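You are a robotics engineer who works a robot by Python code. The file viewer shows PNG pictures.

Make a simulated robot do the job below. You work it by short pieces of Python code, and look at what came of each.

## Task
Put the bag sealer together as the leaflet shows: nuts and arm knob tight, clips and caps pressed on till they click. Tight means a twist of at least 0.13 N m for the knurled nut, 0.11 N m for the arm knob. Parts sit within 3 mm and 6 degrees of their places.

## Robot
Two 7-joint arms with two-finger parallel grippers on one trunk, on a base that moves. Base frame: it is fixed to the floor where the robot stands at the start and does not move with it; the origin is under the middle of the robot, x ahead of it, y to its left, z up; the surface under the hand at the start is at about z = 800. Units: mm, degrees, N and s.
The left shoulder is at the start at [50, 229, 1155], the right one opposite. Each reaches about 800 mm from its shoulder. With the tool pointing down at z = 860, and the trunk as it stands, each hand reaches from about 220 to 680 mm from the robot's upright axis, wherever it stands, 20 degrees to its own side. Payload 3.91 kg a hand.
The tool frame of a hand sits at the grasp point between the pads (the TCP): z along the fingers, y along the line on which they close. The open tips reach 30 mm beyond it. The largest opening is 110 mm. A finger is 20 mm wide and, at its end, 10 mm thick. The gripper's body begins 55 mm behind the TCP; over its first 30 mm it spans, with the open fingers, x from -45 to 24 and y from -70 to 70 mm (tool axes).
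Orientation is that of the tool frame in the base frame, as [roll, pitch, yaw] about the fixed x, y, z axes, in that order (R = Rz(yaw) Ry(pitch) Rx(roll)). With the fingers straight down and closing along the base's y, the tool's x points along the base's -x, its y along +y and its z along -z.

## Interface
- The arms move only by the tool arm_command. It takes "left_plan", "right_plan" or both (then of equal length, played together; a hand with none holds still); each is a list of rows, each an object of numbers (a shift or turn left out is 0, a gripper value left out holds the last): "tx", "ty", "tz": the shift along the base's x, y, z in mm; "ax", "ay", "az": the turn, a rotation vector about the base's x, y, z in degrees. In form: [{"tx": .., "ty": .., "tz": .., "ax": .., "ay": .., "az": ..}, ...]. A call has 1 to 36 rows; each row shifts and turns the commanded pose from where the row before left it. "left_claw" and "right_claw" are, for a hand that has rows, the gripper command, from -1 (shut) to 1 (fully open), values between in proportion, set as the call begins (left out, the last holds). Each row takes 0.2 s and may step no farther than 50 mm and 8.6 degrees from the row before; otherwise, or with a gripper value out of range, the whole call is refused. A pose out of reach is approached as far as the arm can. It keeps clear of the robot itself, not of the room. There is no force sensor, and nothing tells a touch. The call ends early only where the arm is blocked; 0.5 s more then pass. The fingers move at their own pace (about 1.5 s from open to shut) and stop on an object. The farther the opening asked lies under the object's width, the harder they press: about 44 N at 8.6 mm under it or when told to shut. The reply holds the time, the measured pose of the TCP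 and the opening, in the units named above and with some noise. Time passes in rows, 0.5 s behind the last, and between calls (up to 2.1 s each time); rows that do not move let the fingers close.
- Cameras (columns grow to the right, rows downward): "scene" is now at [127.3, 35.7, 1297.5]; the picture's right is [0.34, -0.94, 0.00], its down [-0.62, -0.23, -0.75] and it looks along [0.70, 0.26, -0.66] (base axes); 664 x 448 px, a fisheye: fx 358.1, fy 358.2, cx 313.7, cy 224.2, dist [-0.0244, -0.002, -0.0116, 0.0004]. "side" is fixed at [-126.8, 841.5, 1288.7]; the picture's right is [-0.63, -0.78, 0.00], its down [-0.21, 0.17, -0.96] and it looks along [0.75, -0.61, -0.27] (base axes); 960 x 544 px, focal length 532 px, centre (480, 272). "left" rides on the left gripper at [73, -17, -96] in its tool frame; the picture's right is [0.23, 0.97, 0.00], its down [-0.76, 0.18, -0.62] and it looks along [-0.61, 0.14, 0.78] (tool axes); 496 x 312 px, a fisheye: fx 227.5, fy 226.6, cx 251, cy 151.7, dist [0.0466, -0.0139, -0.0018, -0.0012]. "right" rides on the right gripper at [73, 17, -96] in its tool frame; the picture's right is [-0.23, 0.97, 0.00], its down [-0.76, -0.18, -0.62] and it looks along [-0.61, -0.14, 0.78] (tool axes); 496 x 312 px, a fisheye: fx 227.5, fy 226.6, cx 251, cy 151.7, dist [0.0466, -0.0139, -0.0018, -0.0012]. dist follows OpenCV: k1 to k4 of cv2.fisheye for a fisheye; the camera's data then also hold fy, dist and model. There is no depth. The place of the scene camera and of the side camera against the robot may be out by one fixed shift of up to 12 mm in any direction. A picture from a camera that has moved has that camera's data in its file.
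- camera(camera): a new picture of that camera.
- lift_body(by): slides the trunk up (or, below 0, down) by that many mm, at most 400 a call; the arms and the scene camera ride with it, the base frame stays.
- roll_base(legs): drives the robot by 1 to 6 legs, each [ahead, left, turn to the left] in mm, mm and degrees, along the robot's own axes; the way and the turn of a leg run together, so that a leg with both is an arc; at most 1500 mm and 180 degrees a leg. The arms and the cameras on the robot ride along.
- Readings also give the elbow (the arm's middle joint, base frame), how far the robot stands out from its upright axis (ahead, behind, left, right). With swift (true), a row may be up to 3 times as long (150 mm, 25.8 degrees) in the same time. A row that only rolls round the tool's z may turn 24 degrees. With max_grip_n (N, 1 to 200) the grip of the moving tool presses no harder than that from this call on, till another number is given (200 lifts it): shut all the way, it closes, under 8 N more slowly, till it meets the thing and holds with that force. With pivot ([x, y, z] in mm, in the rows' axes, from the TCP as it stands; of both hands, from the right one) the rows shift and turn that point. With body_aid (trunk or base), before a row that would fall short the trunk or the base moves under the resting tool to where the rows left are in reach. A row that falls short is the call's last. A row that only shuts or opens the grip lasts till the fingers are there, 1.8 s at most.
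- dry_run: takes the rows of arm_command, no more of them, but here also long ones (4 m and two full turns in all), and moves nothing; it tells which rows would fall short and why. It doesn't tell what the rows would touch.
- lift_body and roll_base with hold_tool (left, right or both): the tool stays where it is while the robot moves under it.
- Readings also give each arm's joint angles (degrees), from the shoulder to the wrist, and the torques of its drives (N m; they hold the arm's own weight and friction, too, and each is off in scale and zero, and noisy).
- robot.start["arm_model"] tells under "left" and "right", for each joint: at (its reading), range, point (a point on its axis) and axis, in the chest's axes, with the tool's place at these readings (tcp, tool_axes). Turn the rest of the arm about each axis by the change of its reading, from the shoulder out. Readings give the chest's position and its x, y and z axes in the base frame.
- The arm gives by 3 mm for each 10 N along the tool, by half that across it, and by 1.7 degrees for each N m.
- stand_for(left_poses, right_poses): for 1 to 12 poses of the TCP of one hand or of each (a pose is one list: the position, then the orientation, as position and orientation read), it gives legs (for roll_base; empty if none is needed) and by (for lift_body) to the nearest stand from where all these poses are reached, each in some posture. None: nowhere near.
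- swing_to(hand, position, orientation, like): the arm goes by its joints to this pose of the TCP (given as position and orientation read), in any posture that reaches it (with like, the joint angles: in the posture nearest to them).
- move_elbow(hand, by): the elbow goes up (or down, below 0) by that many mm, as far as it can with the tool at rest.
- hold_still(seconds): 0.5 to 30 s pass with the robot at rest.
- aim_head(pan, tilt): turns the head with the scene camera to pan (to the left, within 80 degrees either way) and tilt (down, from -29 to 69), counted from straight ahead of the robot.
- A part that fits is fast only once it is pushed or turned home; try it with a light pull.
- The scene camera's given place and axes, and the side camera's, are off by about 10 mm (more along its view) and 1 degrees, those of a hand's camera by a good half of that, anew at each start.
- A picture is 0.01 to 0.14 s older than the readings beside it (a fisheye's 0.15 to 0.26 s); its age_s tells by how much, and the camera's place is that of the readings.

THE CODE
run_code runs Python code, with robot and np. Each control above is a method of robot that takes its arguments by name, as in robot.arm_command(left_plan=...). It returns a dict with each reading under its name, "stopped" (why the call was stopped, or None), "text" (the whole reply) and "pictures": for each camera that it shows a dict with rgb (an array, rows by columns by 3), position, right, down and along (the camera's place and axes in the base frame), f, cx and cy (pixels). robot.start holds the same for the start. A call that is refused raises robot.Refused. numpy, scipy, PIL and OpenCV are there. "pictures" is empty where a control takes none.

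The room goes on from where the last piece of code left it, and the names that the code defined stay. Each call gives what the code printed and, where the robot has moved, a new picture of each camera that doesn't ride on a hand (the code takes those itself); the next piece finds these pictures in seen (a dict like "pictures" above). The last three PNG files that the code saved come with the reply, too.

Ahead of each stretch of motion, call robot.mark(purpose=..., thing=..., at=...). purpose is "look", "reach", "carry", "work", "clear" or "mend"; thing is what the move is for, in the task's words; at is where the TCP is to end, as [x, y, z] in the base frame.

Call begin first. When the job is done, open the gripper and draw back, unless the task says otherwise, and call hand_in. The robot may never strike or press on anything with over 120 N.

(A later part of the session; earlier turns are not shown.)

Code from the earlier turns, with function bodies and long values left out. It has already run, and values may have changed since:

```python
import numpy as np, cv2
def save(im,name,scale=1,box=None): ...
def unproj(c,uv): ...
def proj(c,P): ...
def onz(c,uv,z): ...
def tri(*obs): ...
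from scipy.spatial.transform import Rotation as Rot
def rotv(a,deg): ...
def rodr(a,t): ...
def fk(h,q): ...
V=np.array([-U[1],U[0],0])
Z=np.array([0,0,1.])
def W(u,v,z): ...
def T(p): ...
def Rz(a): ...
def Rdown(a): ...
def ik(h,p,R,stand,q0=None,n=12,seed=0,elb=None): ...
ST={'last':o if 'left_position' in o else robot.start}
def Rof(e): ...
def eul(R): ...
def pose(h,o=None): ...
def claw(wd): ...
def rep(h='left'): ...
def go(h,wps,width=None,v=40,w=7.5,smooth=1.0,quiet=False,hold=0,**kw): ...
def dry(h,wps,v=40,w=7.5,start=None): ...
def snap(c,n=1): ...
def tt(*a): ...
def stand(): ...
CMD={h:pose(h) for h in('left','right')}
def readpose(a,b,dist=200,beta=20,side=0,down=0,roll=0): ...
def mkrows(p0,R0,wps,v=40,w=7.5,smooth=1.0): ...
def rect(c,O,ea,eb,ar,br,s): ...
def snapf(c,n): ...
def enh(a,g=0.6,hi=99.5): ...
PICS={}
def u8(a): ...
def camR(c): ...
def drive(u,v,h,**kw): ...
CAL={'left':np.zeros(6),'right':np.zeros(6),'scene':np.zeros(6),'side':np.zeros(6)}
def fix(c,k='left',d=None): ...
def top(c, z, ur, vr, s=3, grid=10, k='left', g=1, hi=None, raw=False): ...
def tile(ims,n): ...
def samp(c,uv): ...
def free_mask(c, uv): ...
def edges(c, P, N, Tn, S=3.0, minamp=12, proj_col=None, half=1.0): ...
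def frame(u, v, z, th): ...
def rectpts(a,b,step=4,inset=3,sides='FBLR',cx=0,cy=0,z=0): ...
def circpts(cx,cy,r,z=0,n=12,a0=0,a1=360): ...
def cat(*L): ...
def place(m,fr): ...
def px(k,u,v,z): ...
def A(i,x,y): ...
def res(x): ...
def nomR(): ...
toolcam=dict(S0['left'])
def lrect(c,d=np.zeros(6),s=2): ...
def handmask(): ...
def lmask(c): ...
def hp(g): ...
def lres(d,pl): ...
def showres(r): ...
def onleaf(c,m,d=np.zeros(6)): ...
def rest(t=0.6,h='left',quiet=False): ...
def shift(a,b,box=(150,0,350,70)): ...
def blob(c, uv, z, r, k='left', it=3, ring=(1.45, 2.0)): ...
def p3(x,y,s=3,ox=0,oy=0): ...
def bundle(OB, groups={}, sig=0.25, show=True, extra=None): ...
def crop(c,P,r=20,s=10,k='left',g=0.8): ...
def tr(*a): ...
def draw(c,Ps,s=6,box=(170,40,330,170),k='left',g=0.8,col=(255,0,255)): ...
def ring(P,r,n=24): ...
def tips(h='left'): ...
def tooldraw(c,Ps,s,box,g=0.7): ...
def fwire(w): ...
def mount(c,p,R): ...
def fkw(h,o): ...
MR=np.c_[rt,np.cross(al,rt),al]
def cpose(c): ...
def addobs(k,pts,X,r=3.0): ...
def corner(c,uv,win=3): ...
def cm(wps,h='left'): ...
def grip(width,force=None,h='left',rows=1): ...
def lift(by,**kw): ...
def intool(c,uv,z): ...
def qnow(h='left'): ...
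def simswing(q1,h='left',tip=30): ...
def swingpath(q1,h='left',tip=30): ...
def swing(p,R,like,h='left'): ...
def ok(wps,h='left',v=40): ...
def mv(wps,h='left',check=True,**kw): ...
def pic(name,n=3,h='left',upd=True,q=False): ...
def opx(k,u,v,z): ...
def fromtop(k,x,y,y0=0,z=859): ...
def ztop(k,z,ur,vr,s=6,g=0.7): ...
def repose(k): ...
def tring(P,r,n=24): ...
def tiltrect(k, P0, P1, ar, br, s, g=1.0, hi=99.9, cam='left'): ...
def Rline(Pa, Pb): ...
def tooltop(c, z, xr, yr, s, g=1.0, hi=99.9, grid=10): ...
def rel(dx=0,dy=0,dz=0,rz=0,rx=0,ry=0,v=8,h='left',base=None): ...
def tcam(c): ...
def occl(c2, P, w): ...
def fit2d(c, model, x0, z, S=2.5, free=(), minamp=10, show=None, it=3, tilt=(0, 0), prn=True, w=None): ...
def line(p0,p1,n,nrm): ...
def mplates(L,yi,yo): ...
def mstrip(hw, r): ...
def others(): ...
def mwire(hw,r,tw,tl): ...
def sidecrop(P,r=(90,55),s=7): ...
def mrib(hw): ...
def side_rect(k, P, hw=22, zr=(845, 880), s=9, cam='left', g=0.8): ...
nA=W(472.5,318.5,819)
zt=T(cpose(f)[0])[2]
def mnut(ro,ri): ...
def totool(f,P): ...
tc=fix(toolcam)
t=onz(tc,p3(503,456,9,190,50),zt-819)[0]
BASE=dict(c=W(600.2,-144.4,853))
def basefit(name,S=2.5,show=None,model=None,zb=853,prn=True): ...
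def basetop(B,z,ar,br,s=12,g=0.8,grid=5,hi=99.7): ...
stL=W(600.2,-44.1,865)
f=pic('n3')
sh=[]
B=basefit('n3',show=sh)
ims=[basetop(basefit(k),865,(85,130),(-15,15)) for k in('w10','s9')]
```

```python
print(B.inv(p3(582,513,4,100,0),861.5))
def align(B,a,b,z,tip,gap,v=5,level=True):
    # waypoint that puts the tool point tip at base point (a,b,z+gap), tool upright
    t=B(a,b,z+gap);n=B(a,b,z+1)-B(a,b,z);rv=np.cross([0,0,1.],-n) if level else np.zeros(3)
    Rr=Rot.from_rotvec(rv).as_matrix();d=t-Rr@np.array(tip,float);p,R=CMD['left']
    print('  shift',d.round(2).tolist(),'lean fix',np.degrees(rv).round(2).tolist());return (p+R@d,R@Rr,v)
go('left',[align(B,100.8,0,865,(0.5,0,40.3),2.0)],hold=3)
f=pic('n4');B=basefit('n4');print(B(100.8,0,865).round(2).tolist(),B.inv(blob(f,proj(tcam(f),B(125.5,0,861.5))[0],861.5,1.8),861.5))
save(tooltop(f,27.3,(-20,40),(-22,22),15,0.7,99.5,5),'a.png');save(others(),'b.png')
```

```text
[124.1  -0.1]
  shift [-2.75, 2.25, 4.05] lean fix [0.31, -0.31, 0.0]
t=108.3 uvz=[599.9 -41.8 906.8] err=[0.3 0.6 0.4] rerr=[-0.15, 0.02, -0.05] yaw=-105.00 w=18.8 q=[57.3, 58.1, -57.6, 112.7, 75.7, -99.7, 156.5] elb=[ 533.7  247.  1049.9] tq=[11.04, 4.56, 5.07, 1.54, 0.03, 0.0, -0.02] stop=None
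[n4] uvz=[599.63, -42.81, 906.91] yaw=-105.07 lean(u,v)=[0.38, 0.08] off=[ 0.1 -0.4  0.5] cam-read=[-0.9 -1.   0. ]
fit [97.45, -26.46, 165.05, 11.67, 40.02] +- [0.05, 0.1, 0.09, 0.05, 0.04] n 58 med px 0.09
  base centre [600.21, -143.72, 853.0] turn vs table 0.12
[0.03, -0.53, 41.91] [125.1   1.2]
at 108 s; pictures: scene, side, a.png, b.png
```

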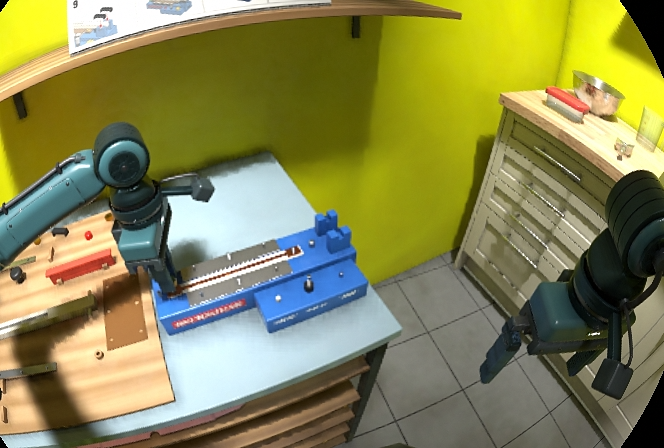

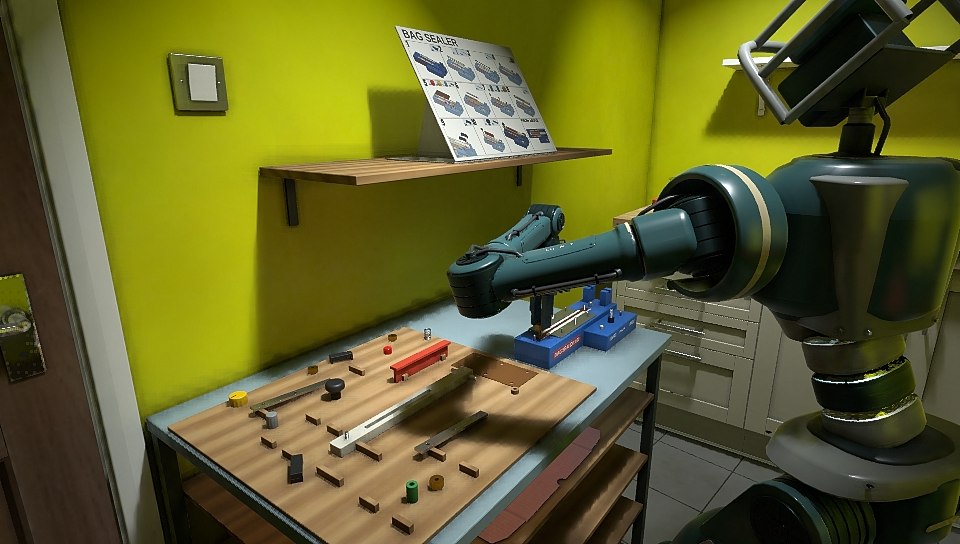

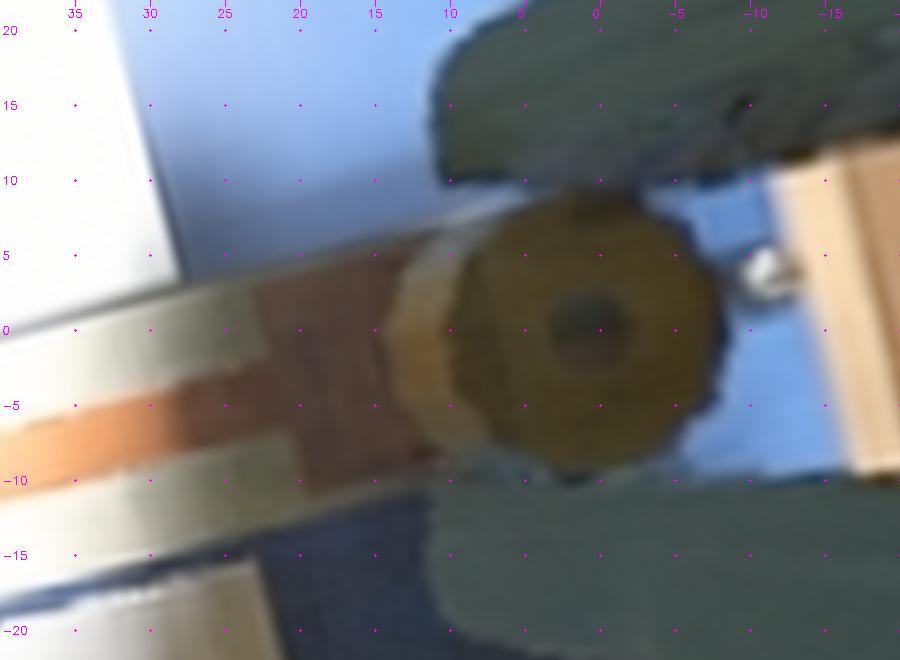

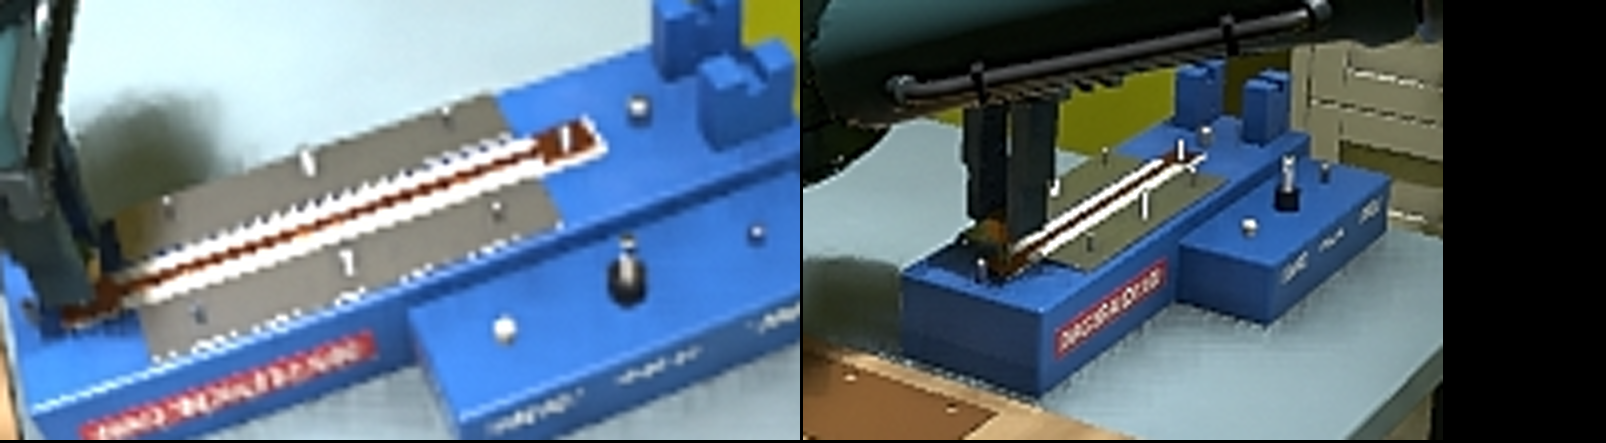

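```python
def zerr(h='left'): return float(pose(h)[0][2]-CMD[h][0][2])
go('left',[rel(-0.5,-0.4,0.5,v=2),rel(-0.5,-0.4,6.5,v=3)],hold=1)
if zerr()<2.0:
    go('left',[rel(dz=7.5,v=3)],hold=2)
f=pic('n5',upd=False)
save(tooltop(f,27.3,(-20,40),(-22,22),15,0.7,99.5,5),'a.png');save(others(),'b.png')
```

```text
t=109.4 uvz=[600.6 -41.5 901.5] err=[0.5 0.5 1.6] rerr=[-0.25, 0.04, 0.05] yaw=-104.90 w=18.8 q=[56.7, 58.3, -57.8, 112.7, 75.1, -98.9, 156.3] elb=[ 533.7  249.4 1049. ] tq=[8.9, 5.91, 4.67, 1.13, 0.2, -0.28, -0.05] stop=None
t=110.7 uvz=[599.3 -40.1 896.3] err=[-0.9  1.9  3.9] rerr=[-0.18, -0.08, 0.15] yaw=-104.80 w=18.8 q=[56.1, 58.1, -58.1, 112.4, 74.4, -98.3, 156.2] elb=[ 531.9  247.3 1045.4] tq=[6.99, 4.58, 2.79, 1.49, 0.39, -0.07, -0.02] stop=None
[n5] uvz=[599.79, -41.42, 896.04] yaw=-104.84 lean(u,v)=[0.69, -0.04] off=[-0.4  0.6  3.7] cam-read=[ 0.7 -1.6 -0.7]
at 111 s; pictures: scene, side, a.png, b.png
```

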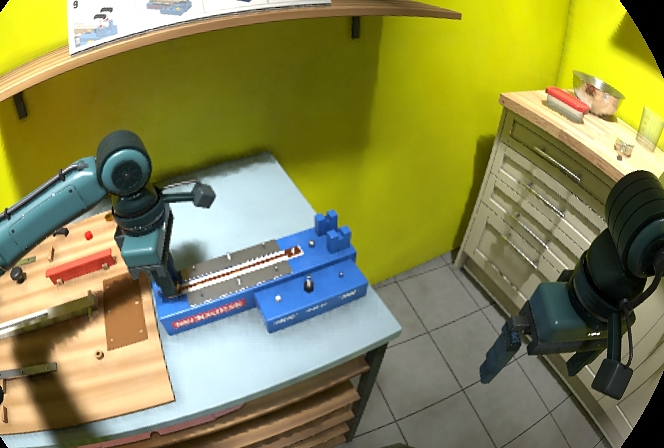

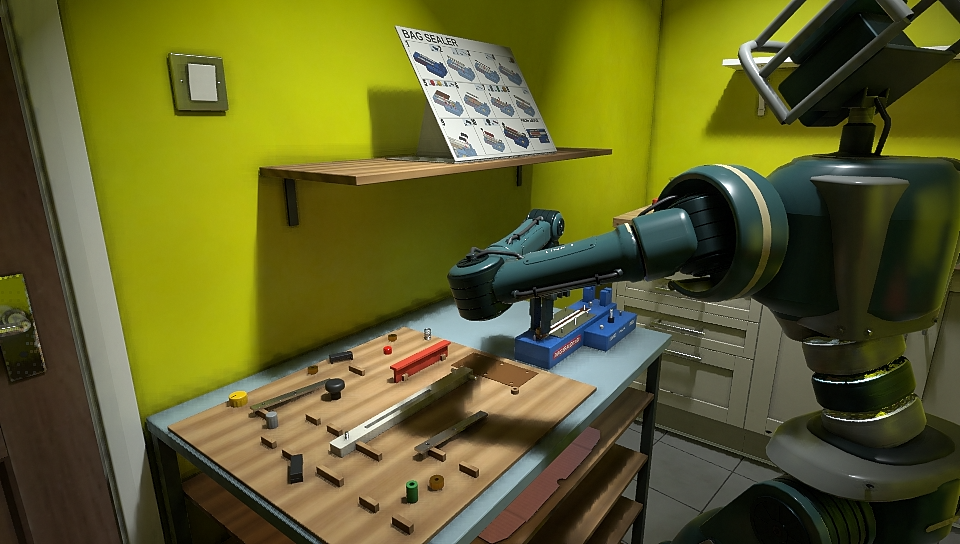

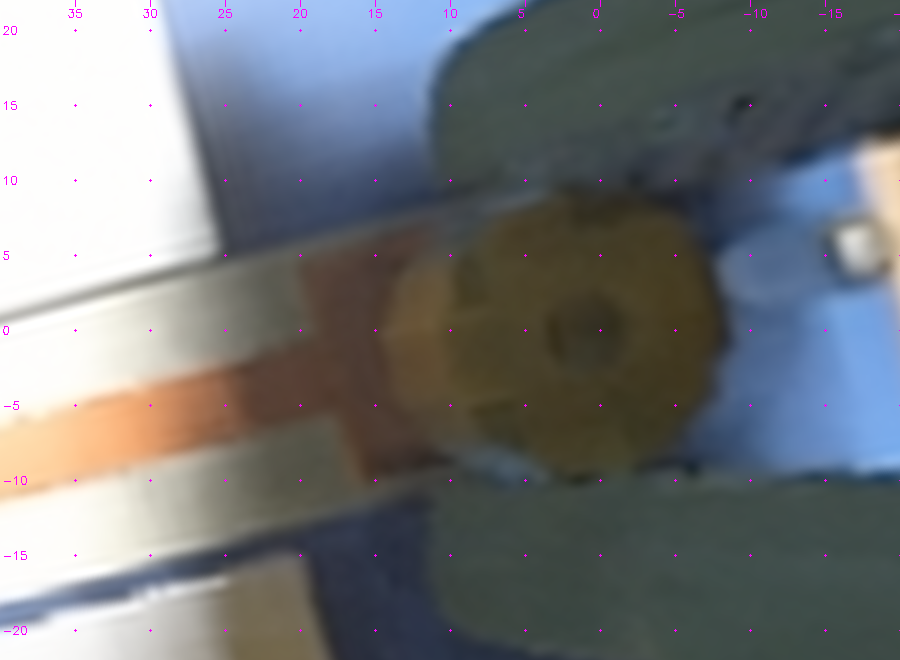

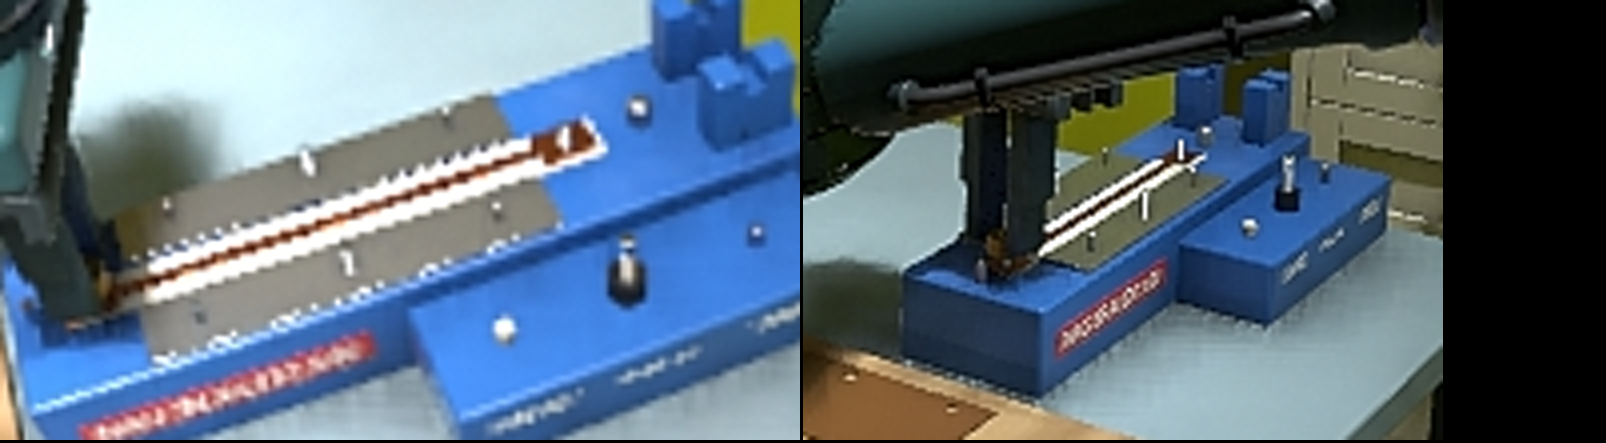

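```python
CAL0=CAL['left'].copy()
CAL['left']=CAL0+np.r_[MR.T@np.array([1.15,-0.2,-2.25]),0,0,0]
tc=fix(toolcam);print(tc['position'])
ZP=855.2;ZB=808.3;BASE['c']=W(600.3,-144.7,ZP)
def basefit(name,S=2.5,show=None,model=None,zb=None,prn=True,x0=None):
    zb=zb or ZP
    f=PICS[name];p,R=cpose(f);t=R.T@(BASE['c']+[0,0,zb-ZP]-p);vx=R.T@V;n=R.T@Z
    th=np.degrees(np.arctan2(vx[1],vx[0]))+BASE.get('th',0);tilt=(-n[0]/n[2],-n[1]/n[2]);z0=t[2]-tilt[0]*t[0]-tilt[1]*t[1]
    x=fit2d(f,model or (lambda yi,yo:mplates(83.5,yi,yo)),[t[0],t[1],th]+([11.5,39.6] if model is None else (x0 or [])),z0,S=S,tilt=tilt,show=show,prn=prn)
    def B(a,b,z):
        q=Rz(x[2])@[a,b,0]+[x[0],x[1],0];q[2]=z0+tilt[0]*q[0]+tilt[1]*q[1];return q+n*(z-zb)
    def inv(uv,z):
        c2=tcam(f);d=unproj(c2,uv)[0];o=B(0,0,z);P=c2['position']+d*((o-c2['position'])@n)/(d@n);return (Rz(-x[2])@(P-o))[:2]
    B.inv=inv;B.th=x[2];B.f=f
    print(f'  [{name}] base centre',T(p+R@B(0,0,ZP)).round(2).tolist(),'turn vs table',round(x[2]-th+BASE.get('th',0),2))
    return B
for k in('s6','s7','w4','w7','w10','n3','n4','n5','u1'): B=basefit(k,prn=False)
B=basefit('n5');print(B(100.8,0,860))
TQ=[]
def twist(deg,piv=(0,0,0),step=20,dz=0,h='left',quiet=False,**kw):
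    # clockwise from above for deg>0, about the tool-z line through piv (tool axes)
    p,R=CMD[h];n=int(np.ceil(abs(deg)/step));ax=R[:,2]*deg/n;pv=R@np.array(piv,float)
    rows=[dict(ax=float(ax[0]),ay=float(ax[1]),az=float(ax[2]),**({'tz':-dz/n} if dz else {})) for _ in range(n)]
    a={h+'_plan':rows}
    if np.any(piv): a['pivot']=[float(x) for x in pv]
    o=robot.arm_command(**a,**kw);ST['last']=o
    Rr=rodr(R[:,2],np.radians(deg));CMD[h]=(p+pv-Rr@pv-[0,0,dz],Rr@R)
    if o['stopped']: print('!!',o['text'])
    e=np.degrees(Rot.from_matrix(pose(h)[1]@CMD[h][1].T).as_rotvec())
    if not quiet: print(f"twist {deg}: t={o['time']} J7={o[h+'_joint angles'][6]} tq567={o[h+'_joint torques'][4:]} err={T(pose(h)[0]-CMD[h][0])} z={pose(h)[0][2]} yawerr={e[2]:.2f} w={o[h+'_width']}")
    return o[h+'_joint torques'][6]
robot.mark(purpose="work",thing="knurled nut, screwed tight",at=W(600,-44,894).tolist())
twist(72,(1.8,-0.2,0),max_grip_n=22)
twist(72,(1.8,-0.2,0))
f=pic('n6',upd=False);save(tooltop(f,25,(-25,40),(-25,25),13,0.7,99.5,5),'a.png');save(others(),'b.png')
```

```text
[ 66.4 -10.5 -95.7]
  [s6] base centre [599.61, -143.63, 855.2] turn vs table -0.04
  [s7] base centre [600.92, -144.55, 855.2] turn vs table -0.09
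  [w4] base centre [599.49, -144.84, 855.2] turn vs table 0.08
  [w7] base centre [600.13, -144.12, 855.2] turn vs table 0.06
  [w10] base centre [599.72, -145.18, 855.2] turn vs table 0.02
  [n3] base centre [600.33, -144.87, 855.2] turn vs table 0.01
  [n4] base centre [600.04, -144.86, 855.2] turn vs table 0.15
  [n5] base centre [600.06, -143.64, 855.2] turn vs table -0.2
  [u1] base centre [598.65, -144.13, 855.2] turn vs table -0.19
fit [98.84, -25.96, 164.96, 11.63, 39.74] +- [0.06, 0.1, 0.1, 0.05, 0.04] n 61 med px 0.14
  [n5] base centre [600.06, -143.64, 855.2] turn vs table -0.2
[ 1.5  0.1 36. ]
twist 72: t=112.2 J7=84.7 tq567=[0.02, 0.1, -0.05] err=[-2.1  0.7  1.1] z=893.5 yawerr=0.15 w=17.8
twist 72: t=113.5 J7=13.3 tq567=[0.01, 0.18, -0.05] err=[-1.1  1.5  0.4] z=892.8 yawerr=0.05 w=17.8
[n6] uvz=[599.9, -44.86, 893.0] yaw=111.28 lean(u,v)=[0.31, 0.12] off=[-0.8  0.5  0.6] cam-read=[ 0.3 -0.9  0.2]
at 113 s; pictures: scene, side, a.png, b.png
```

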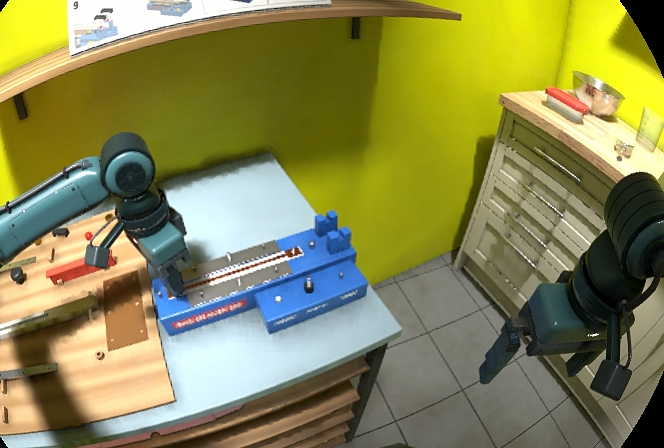

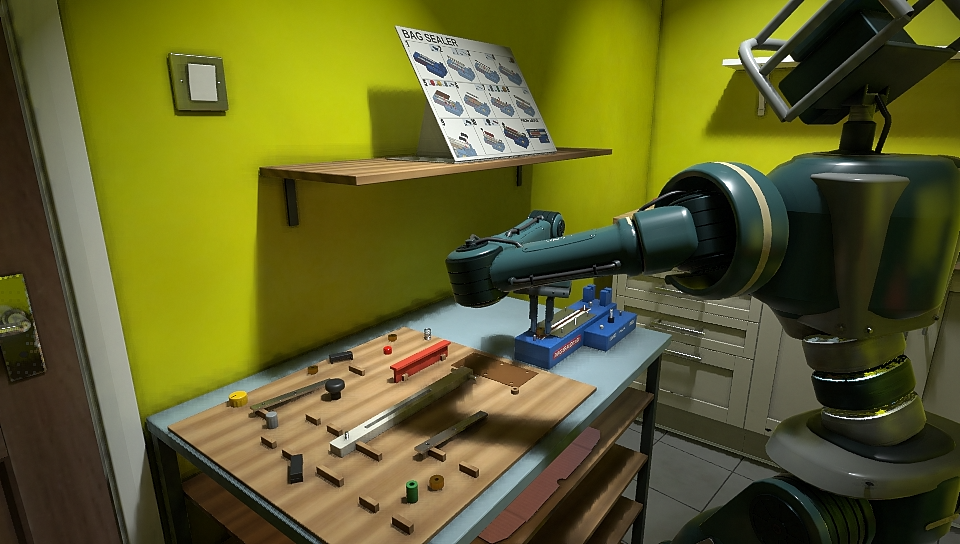

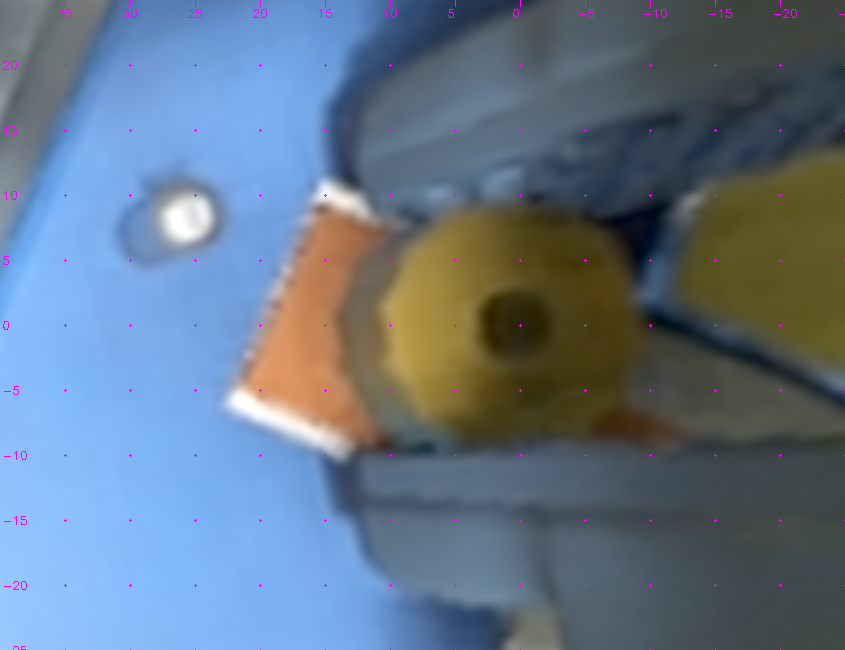

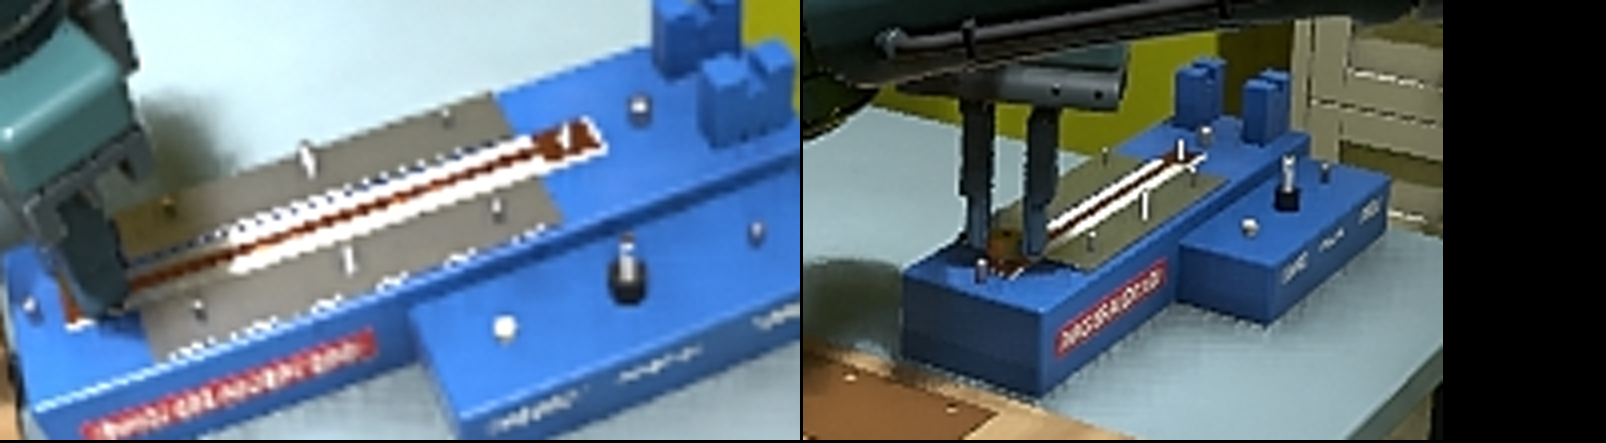

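```python
def toolpx(x,y,z): return proj(fix(toolcam),[x,y,z])[0]
def heightfrom(B,a,b,uv,z0):
    zs=np.arange(z0-8,z0+8,0.1);e=[np.linalg.norm(B.inv(uv,z)-[a,b]) for z in zs];i=np.argmin(e);return round(zs[i],1),round(e[i],2)
B6=basefit('n6');print(B6(100.8,0,868),heightfrom(B6,100.8,0,toolpx(0.4,0,25),868))
B5=basefit('n5');print(heightfrom(B5,100.8,0,proj(fix(toolcam,d=CAL0),[0.9,-0.2,27.3])[0],868))
save(tile([basetop(B5,870,(80,132),(-22,22),14,0.6),basetop(B6,870,(80,132),(-22,22),14,0.6)],2),'a.png')
```

```text
fit [-90.62, -39.97, 23.28, 11.49, 39.95] +- [0.1, 0.15, 0.12, 1.5, 0.1] n 21 med px 0.06
  [n6] base centre [595.75, -143.73, 855.2] turn vs table 1.99
[ 2.  -0.1 25. ] (np.float64(870.8), np.float64(0.2))
fit [98.84, -25.96, 164.96, 11.63, 39.74] +- [0.06, 0.1, 0.1, 0.05, 0.04] n 61 med px 0.14
  [n5] base centre [600.06, -143.64, 855.2] turn vs table -0.2
(np.float64(869.8), np.float64(0.33))
at 113 s; pictures: a.png
```

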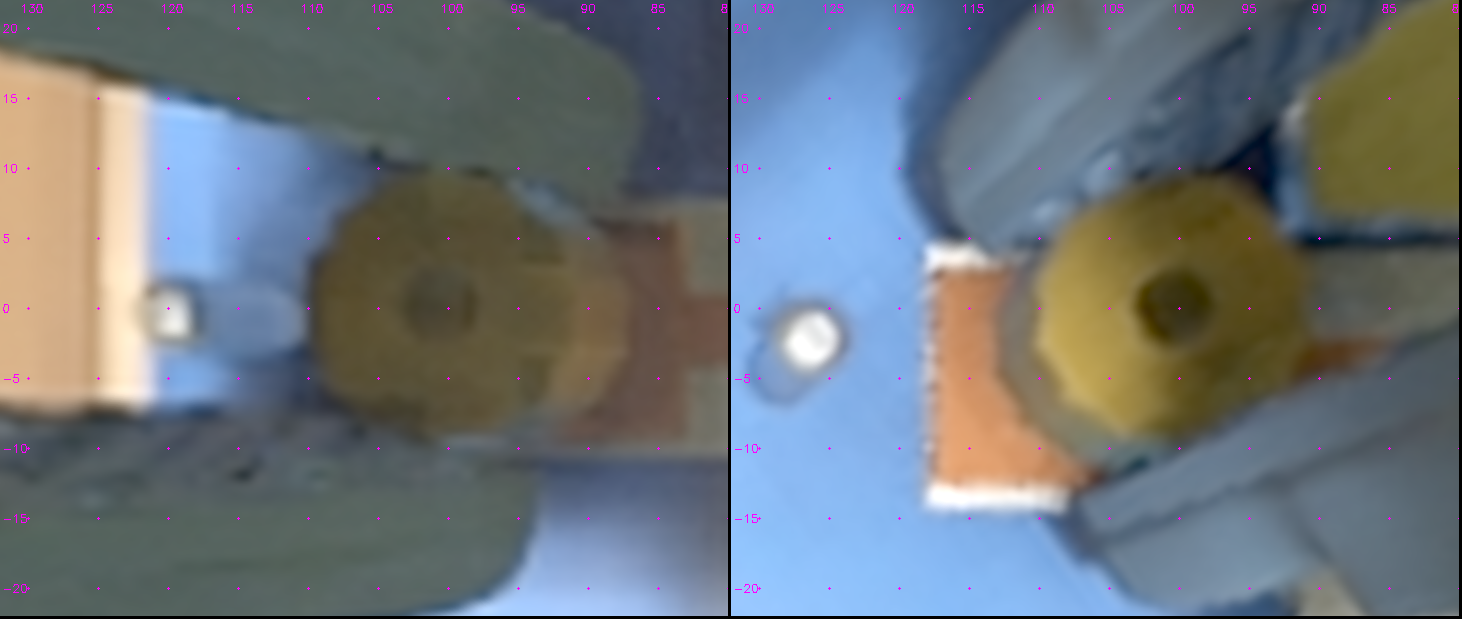

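```python
for i in range(3):
    tq=twist(58,(1.8,-0.1,0),dz=-0.3)
    if abs(tq)>0.2: break
f=pic('n7',upd=False);B=basefit('n7');print(B(100.8,0,868))
save(tile([tooltop(f,25,(-25,40),(-25,25),12,0.7,99.5,5),basetop(B,870,(80,132),(-22,22),14,0.6)],2),'a.png');save(others(),'b.png')
```

```text
twist 58: t=114.5 J7=-44.0 tq567=[0.76, 0.01, -0.09] err=[-0.8  0.5  0.8] z=893.5 yawerr=0.25 w=17.8
twist 58: t=115.5 J7=-102.3 tq567=[-0.1, -0.72, 0.01] err=[-1.   0.5 -0.7] z=892.3 yawerr=0.05 w=17.8
twist 58: t=116.5 J7=-160.3 tq567=[-0.63, 0.42, -0.06] err=[-0.8  0.4  0.9] z=894.2 yawerr=-0.05 w=17.8
[n7] uvz=[598.31, -42.3, 894.46] yaw=-63.12 lean(u,v)=[0.08, 0.29] off=[-0.8 -0.1  1.2] cam-read=[-0.2  0.   0.3]
fit [90.39, 48.88, -150.72, 11.14, 40.86] +- [0.07, 0.05, 0.06, 0.04, 0.07] n 78 med px 0.14
  [n7] base centre [595.64, -144.83, 855.2] turn vs table 2.4
[ 2.4 -0.5 26.5]
at 116 s; pictures: scene, side, a.png, b.png
```

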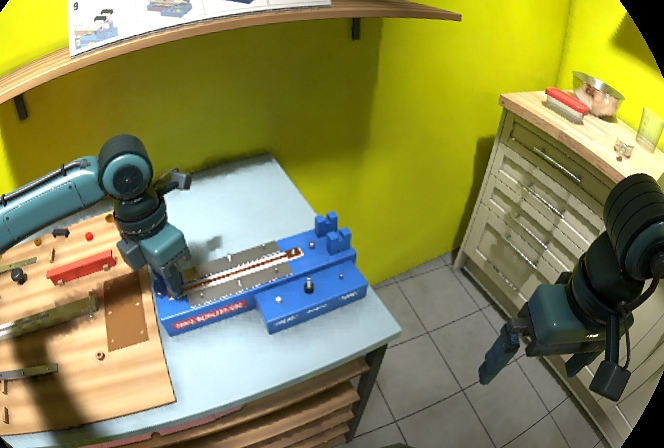

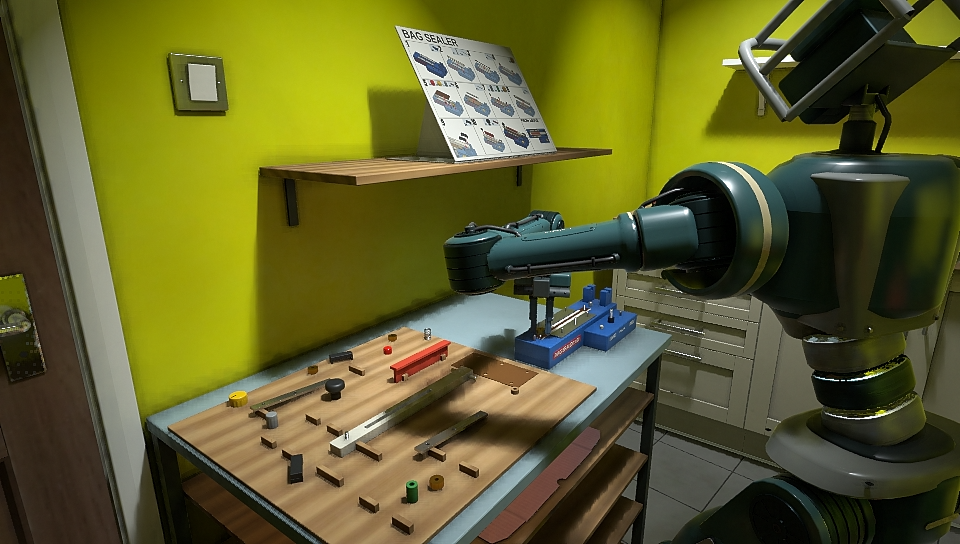

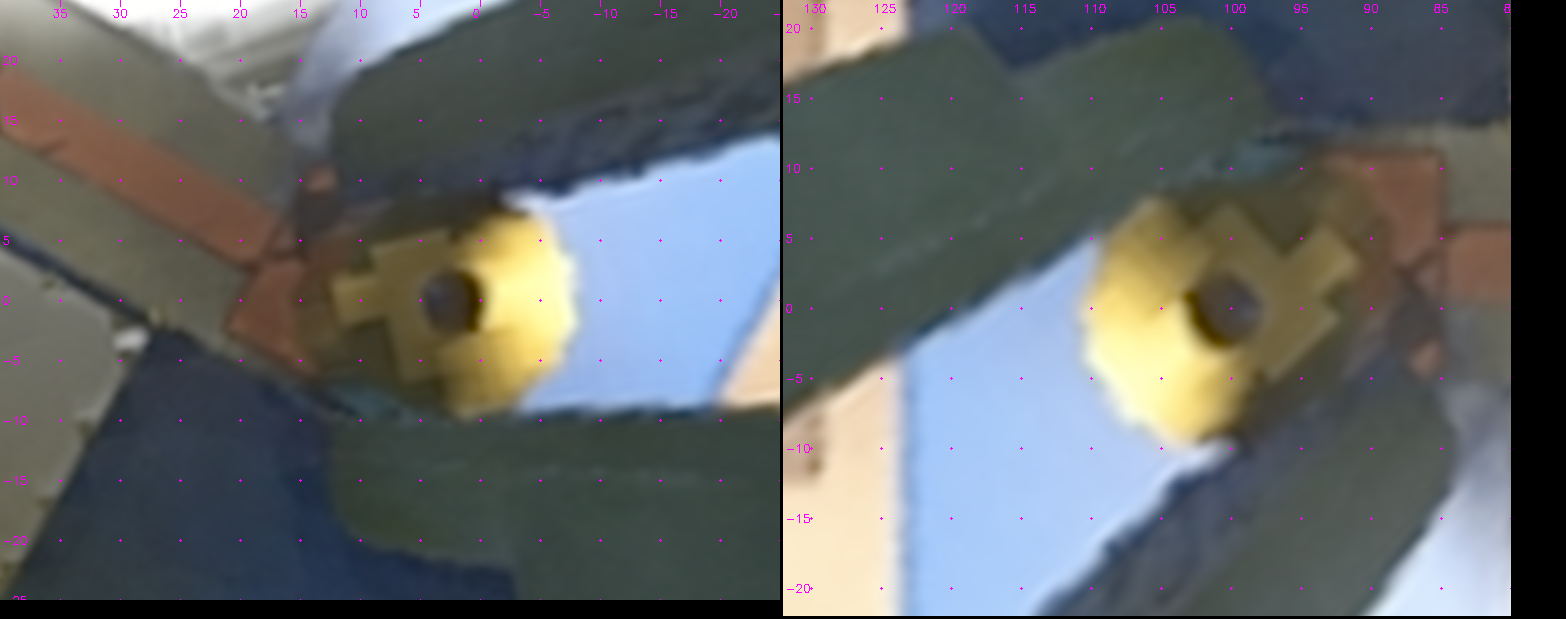

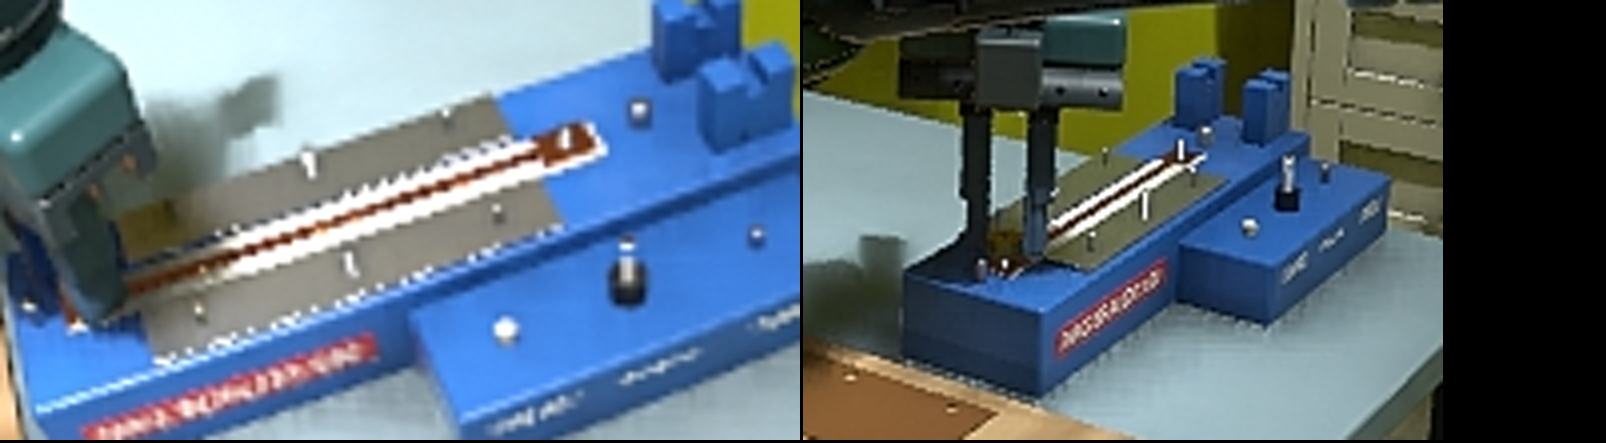

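```python
go('left',[rel(dz=-2.5)],width=25,hold=1,quiet=True)
p,R=CMD['left'];CMD['left']=(p,R)
twist(-325,(1.8,-0.1,0),step=23.5)
go('left',[rel(1.8,-0.2,1.5)],hold=2)
f=pic('n8',upd=False);B=basefit('n8');print(B(100.8,0,868))
save(tile([tooltop(f,24,(-25,40),(-25,25),12,0.7,99.5,5),basetop(B,870,(80,132),(-22,22),14,0.6)],2),'a.png');save(sidecrop(W(600,-44,860),(30,22),20),'b.png')
```

```text
twist -325: t=120.3 J7=163.1 tq567=[0.14, -0.14, 0.01] err=[-0.6 -1.3  0.1] z=895.9 yawerr=-0.05 w=24.6
t=121.0 uvz=[597.1 -43.2 894.3] err=[-3.   0.6  0. ] rerr=[-0.09, 0.22, -0.15] yaw=-98.10 w=24.6 q=[56.0, 57.7, -58.4, 112.1, 74.4, -98.2, 163.2] elb=[ 534.4  246.7 1044.5] tq=[10.3, 4.61, 5.29, 1.89, 0.03, 0.01, -0.06] stop=None
[n8] uvz=[598.09, -44.74, 894.46] yaw=-97.97 lean(u,v)=[0.11, 0.11] off=[-2.  -1.   0.2] cam-read=[ 1.6 -2.1  0.1]
fit [99.15, -15.36, 171.72, 11.73, 39.98] +- [0.06, 0.1, 0.09, 0.05, 0.03] n 63 med px 0.09
  [n8] base centre [599.63, -144.99, 855.2] turn vs table -0.32
[-0.6 -0.9 26.5]
at 121 s; pictures: scene, side, a.png, b.png
```

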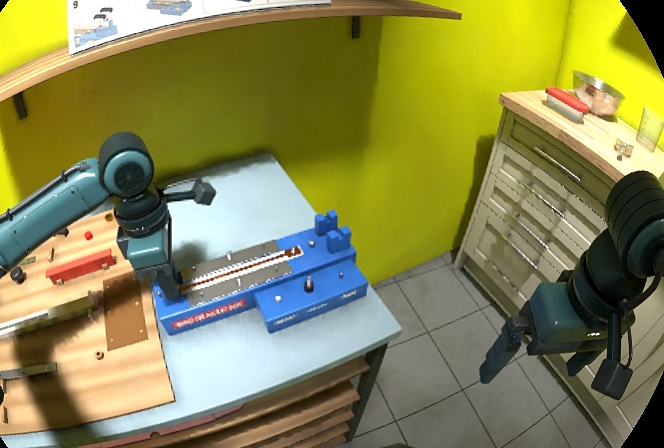

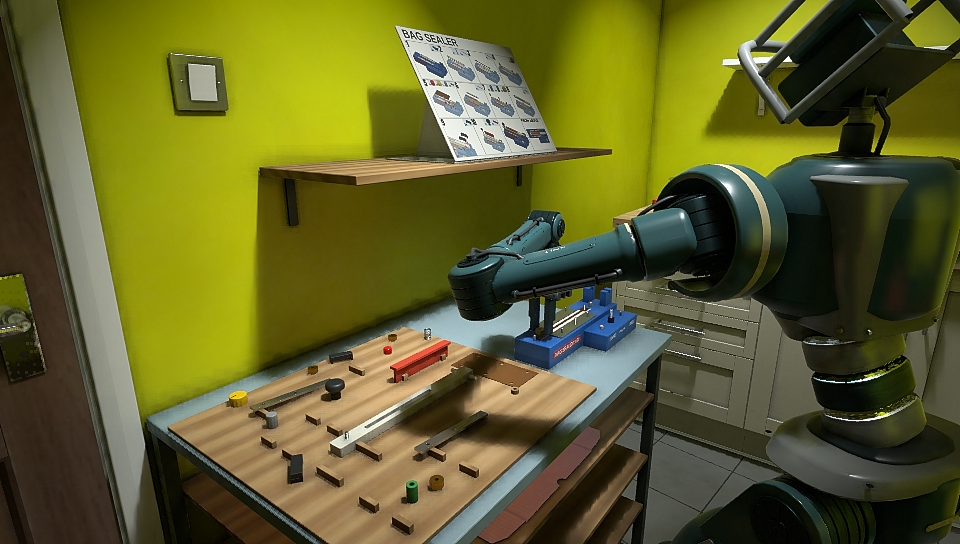

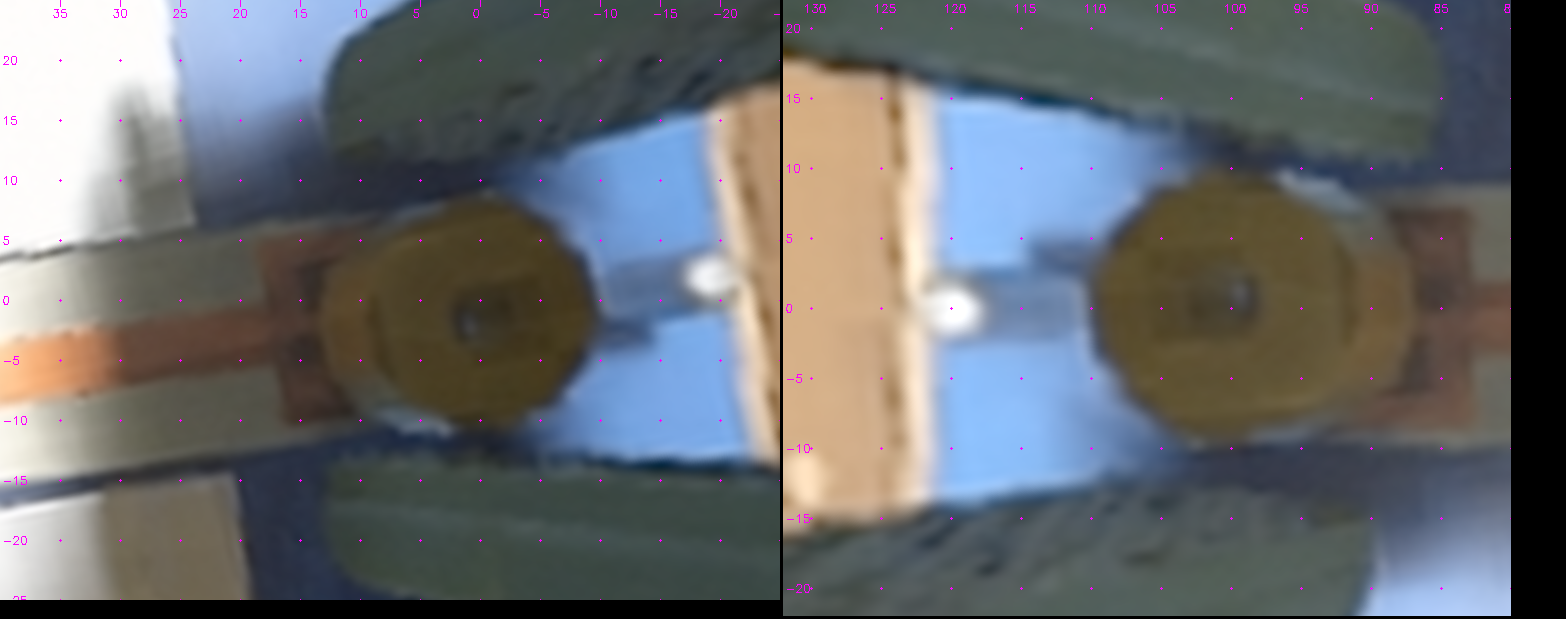

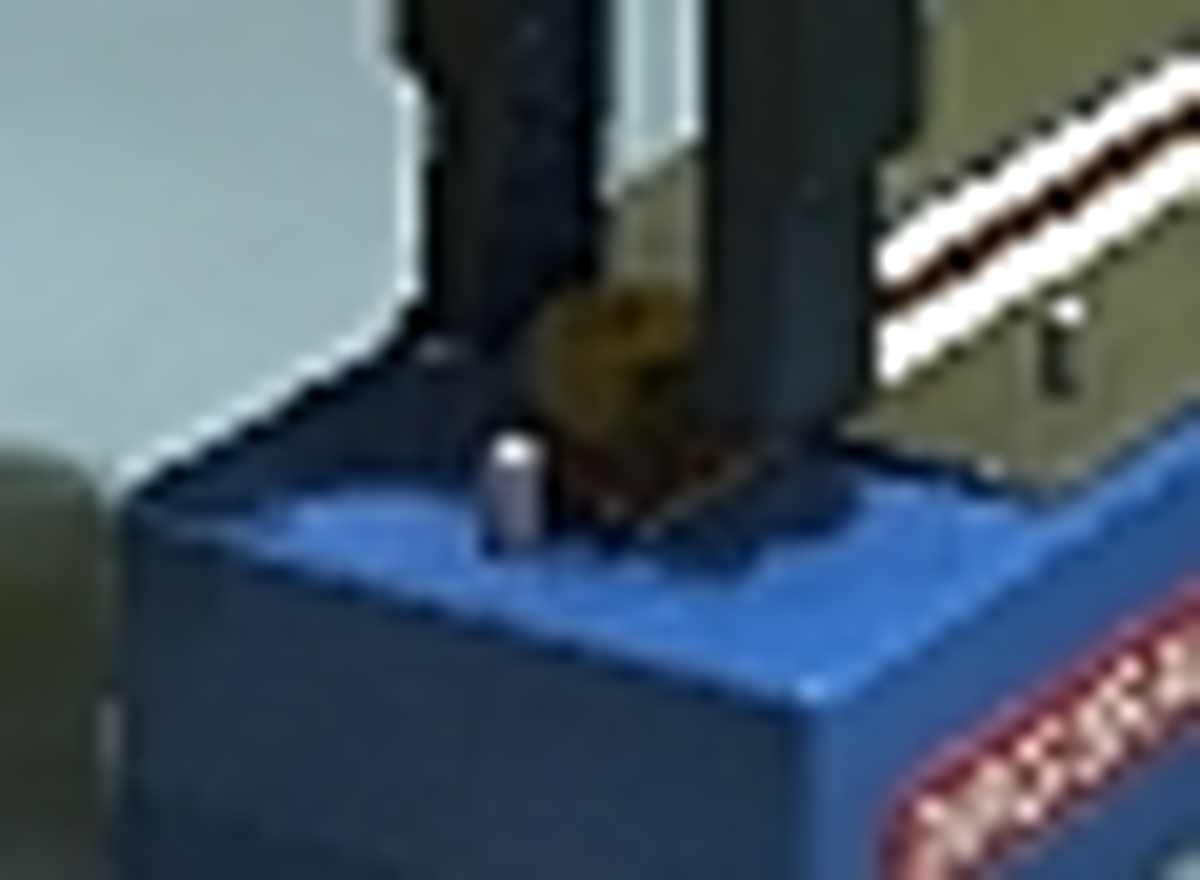

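```python
go('left',[rel(-0.4,-0.8,0.3)],quiet=True)
grip(0,30)
go('left',[rel(dz=1.5)],quiet=True)
for i in range(4):
    tq=twist(80)
    if abs(tq)>0.2: break
rest(0.5)
f=pic('n9',upd=False);B=basefit('n9');print(B(100.8,0,868))
save(tile([tooltop(f,25,(-25,40),(-25,25),12,0.7,99.5,5),basetop(B,870,(80,132),(-22,22),14,0.6)],2),'a.png');save(sidecrop(W(600,-44,860),(30,22),20),'b.png')
```

```text
t=122.2 uvz=[600.8 -42.1 894.2] err=[-0.2  1.4  0.2] rerr=[-0.17, 0.34, -0.15] yaw=-98.10 w=18.4 q=[55.9, 57.9, -58.3, 112.0, 74.5, -98.1, 162.8] elb=[ 532.5  249.1 1043.1] tq=[10.32, 5.28, 5.26, 2.0, -0.16, 0.04, 0.03] stop=None
twist 80: t=124.1 J7=83.5 tq567=[-0.5, -0.49, 0.02] err=[0.5 0.2 0.6] z=893.1 yawerr=-0.25 w=17.7
twist 80: t=125.3 J7=4.0 tq567=[-0.6, -1.05, -0.07] err=[-0.9 -1.3  1.5] z=894.0 yawerr=-0.15 w=17.7
twist 80: t=126.5 J7=-75.5 tq567=[-0.22, -0.14, -0.09] err=[-2.3 -0.5  0. ] z=892.5 yawerr=-0.35 w=17.7
twist 80: t=127.8 J7=-155.5 tq567=[-0.84, 1.16, -0.08] err=[-0.9  1.3 -0.2] z=892.3 yawerr=-0.25 w=17.6
t=128.3 uvz=[600.  -42.1 892.3] err=[-0.9  1.3 -0.2] rerr=[0.43, 0.12, -0.25] yaw=-58.20 w=17.6 q=[67.7, 60.5, -73.7, 111.9, 78.5, -91.5, -155.5] elb=[ 540.4  255.1 1080.4] tq=[10.56, 1.68, 5.24, 0.57, -0.77, 1.22, -0.03] stop=None
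[n9] uvz=[599.89, -42.43, 892.92] yaw=-58.18 lean(u,v)=[0.26, 0.63] off=[-1.   1.   0.4] cam-read=[-0.6  0.4  1. ]
fit [88.52, 53.29, -148.1, 11.75, 39.83] +- [0.05, 0.04, 0.04, 0.03, 0.05] n 92 med px 0.09
  [n9] base centre [601.46, -145.33, 855.2] turn vs table 0.08
[ 2.9 -0.1 24.9]
at 128 s; pictures: scene, side, a.png, b.png
```

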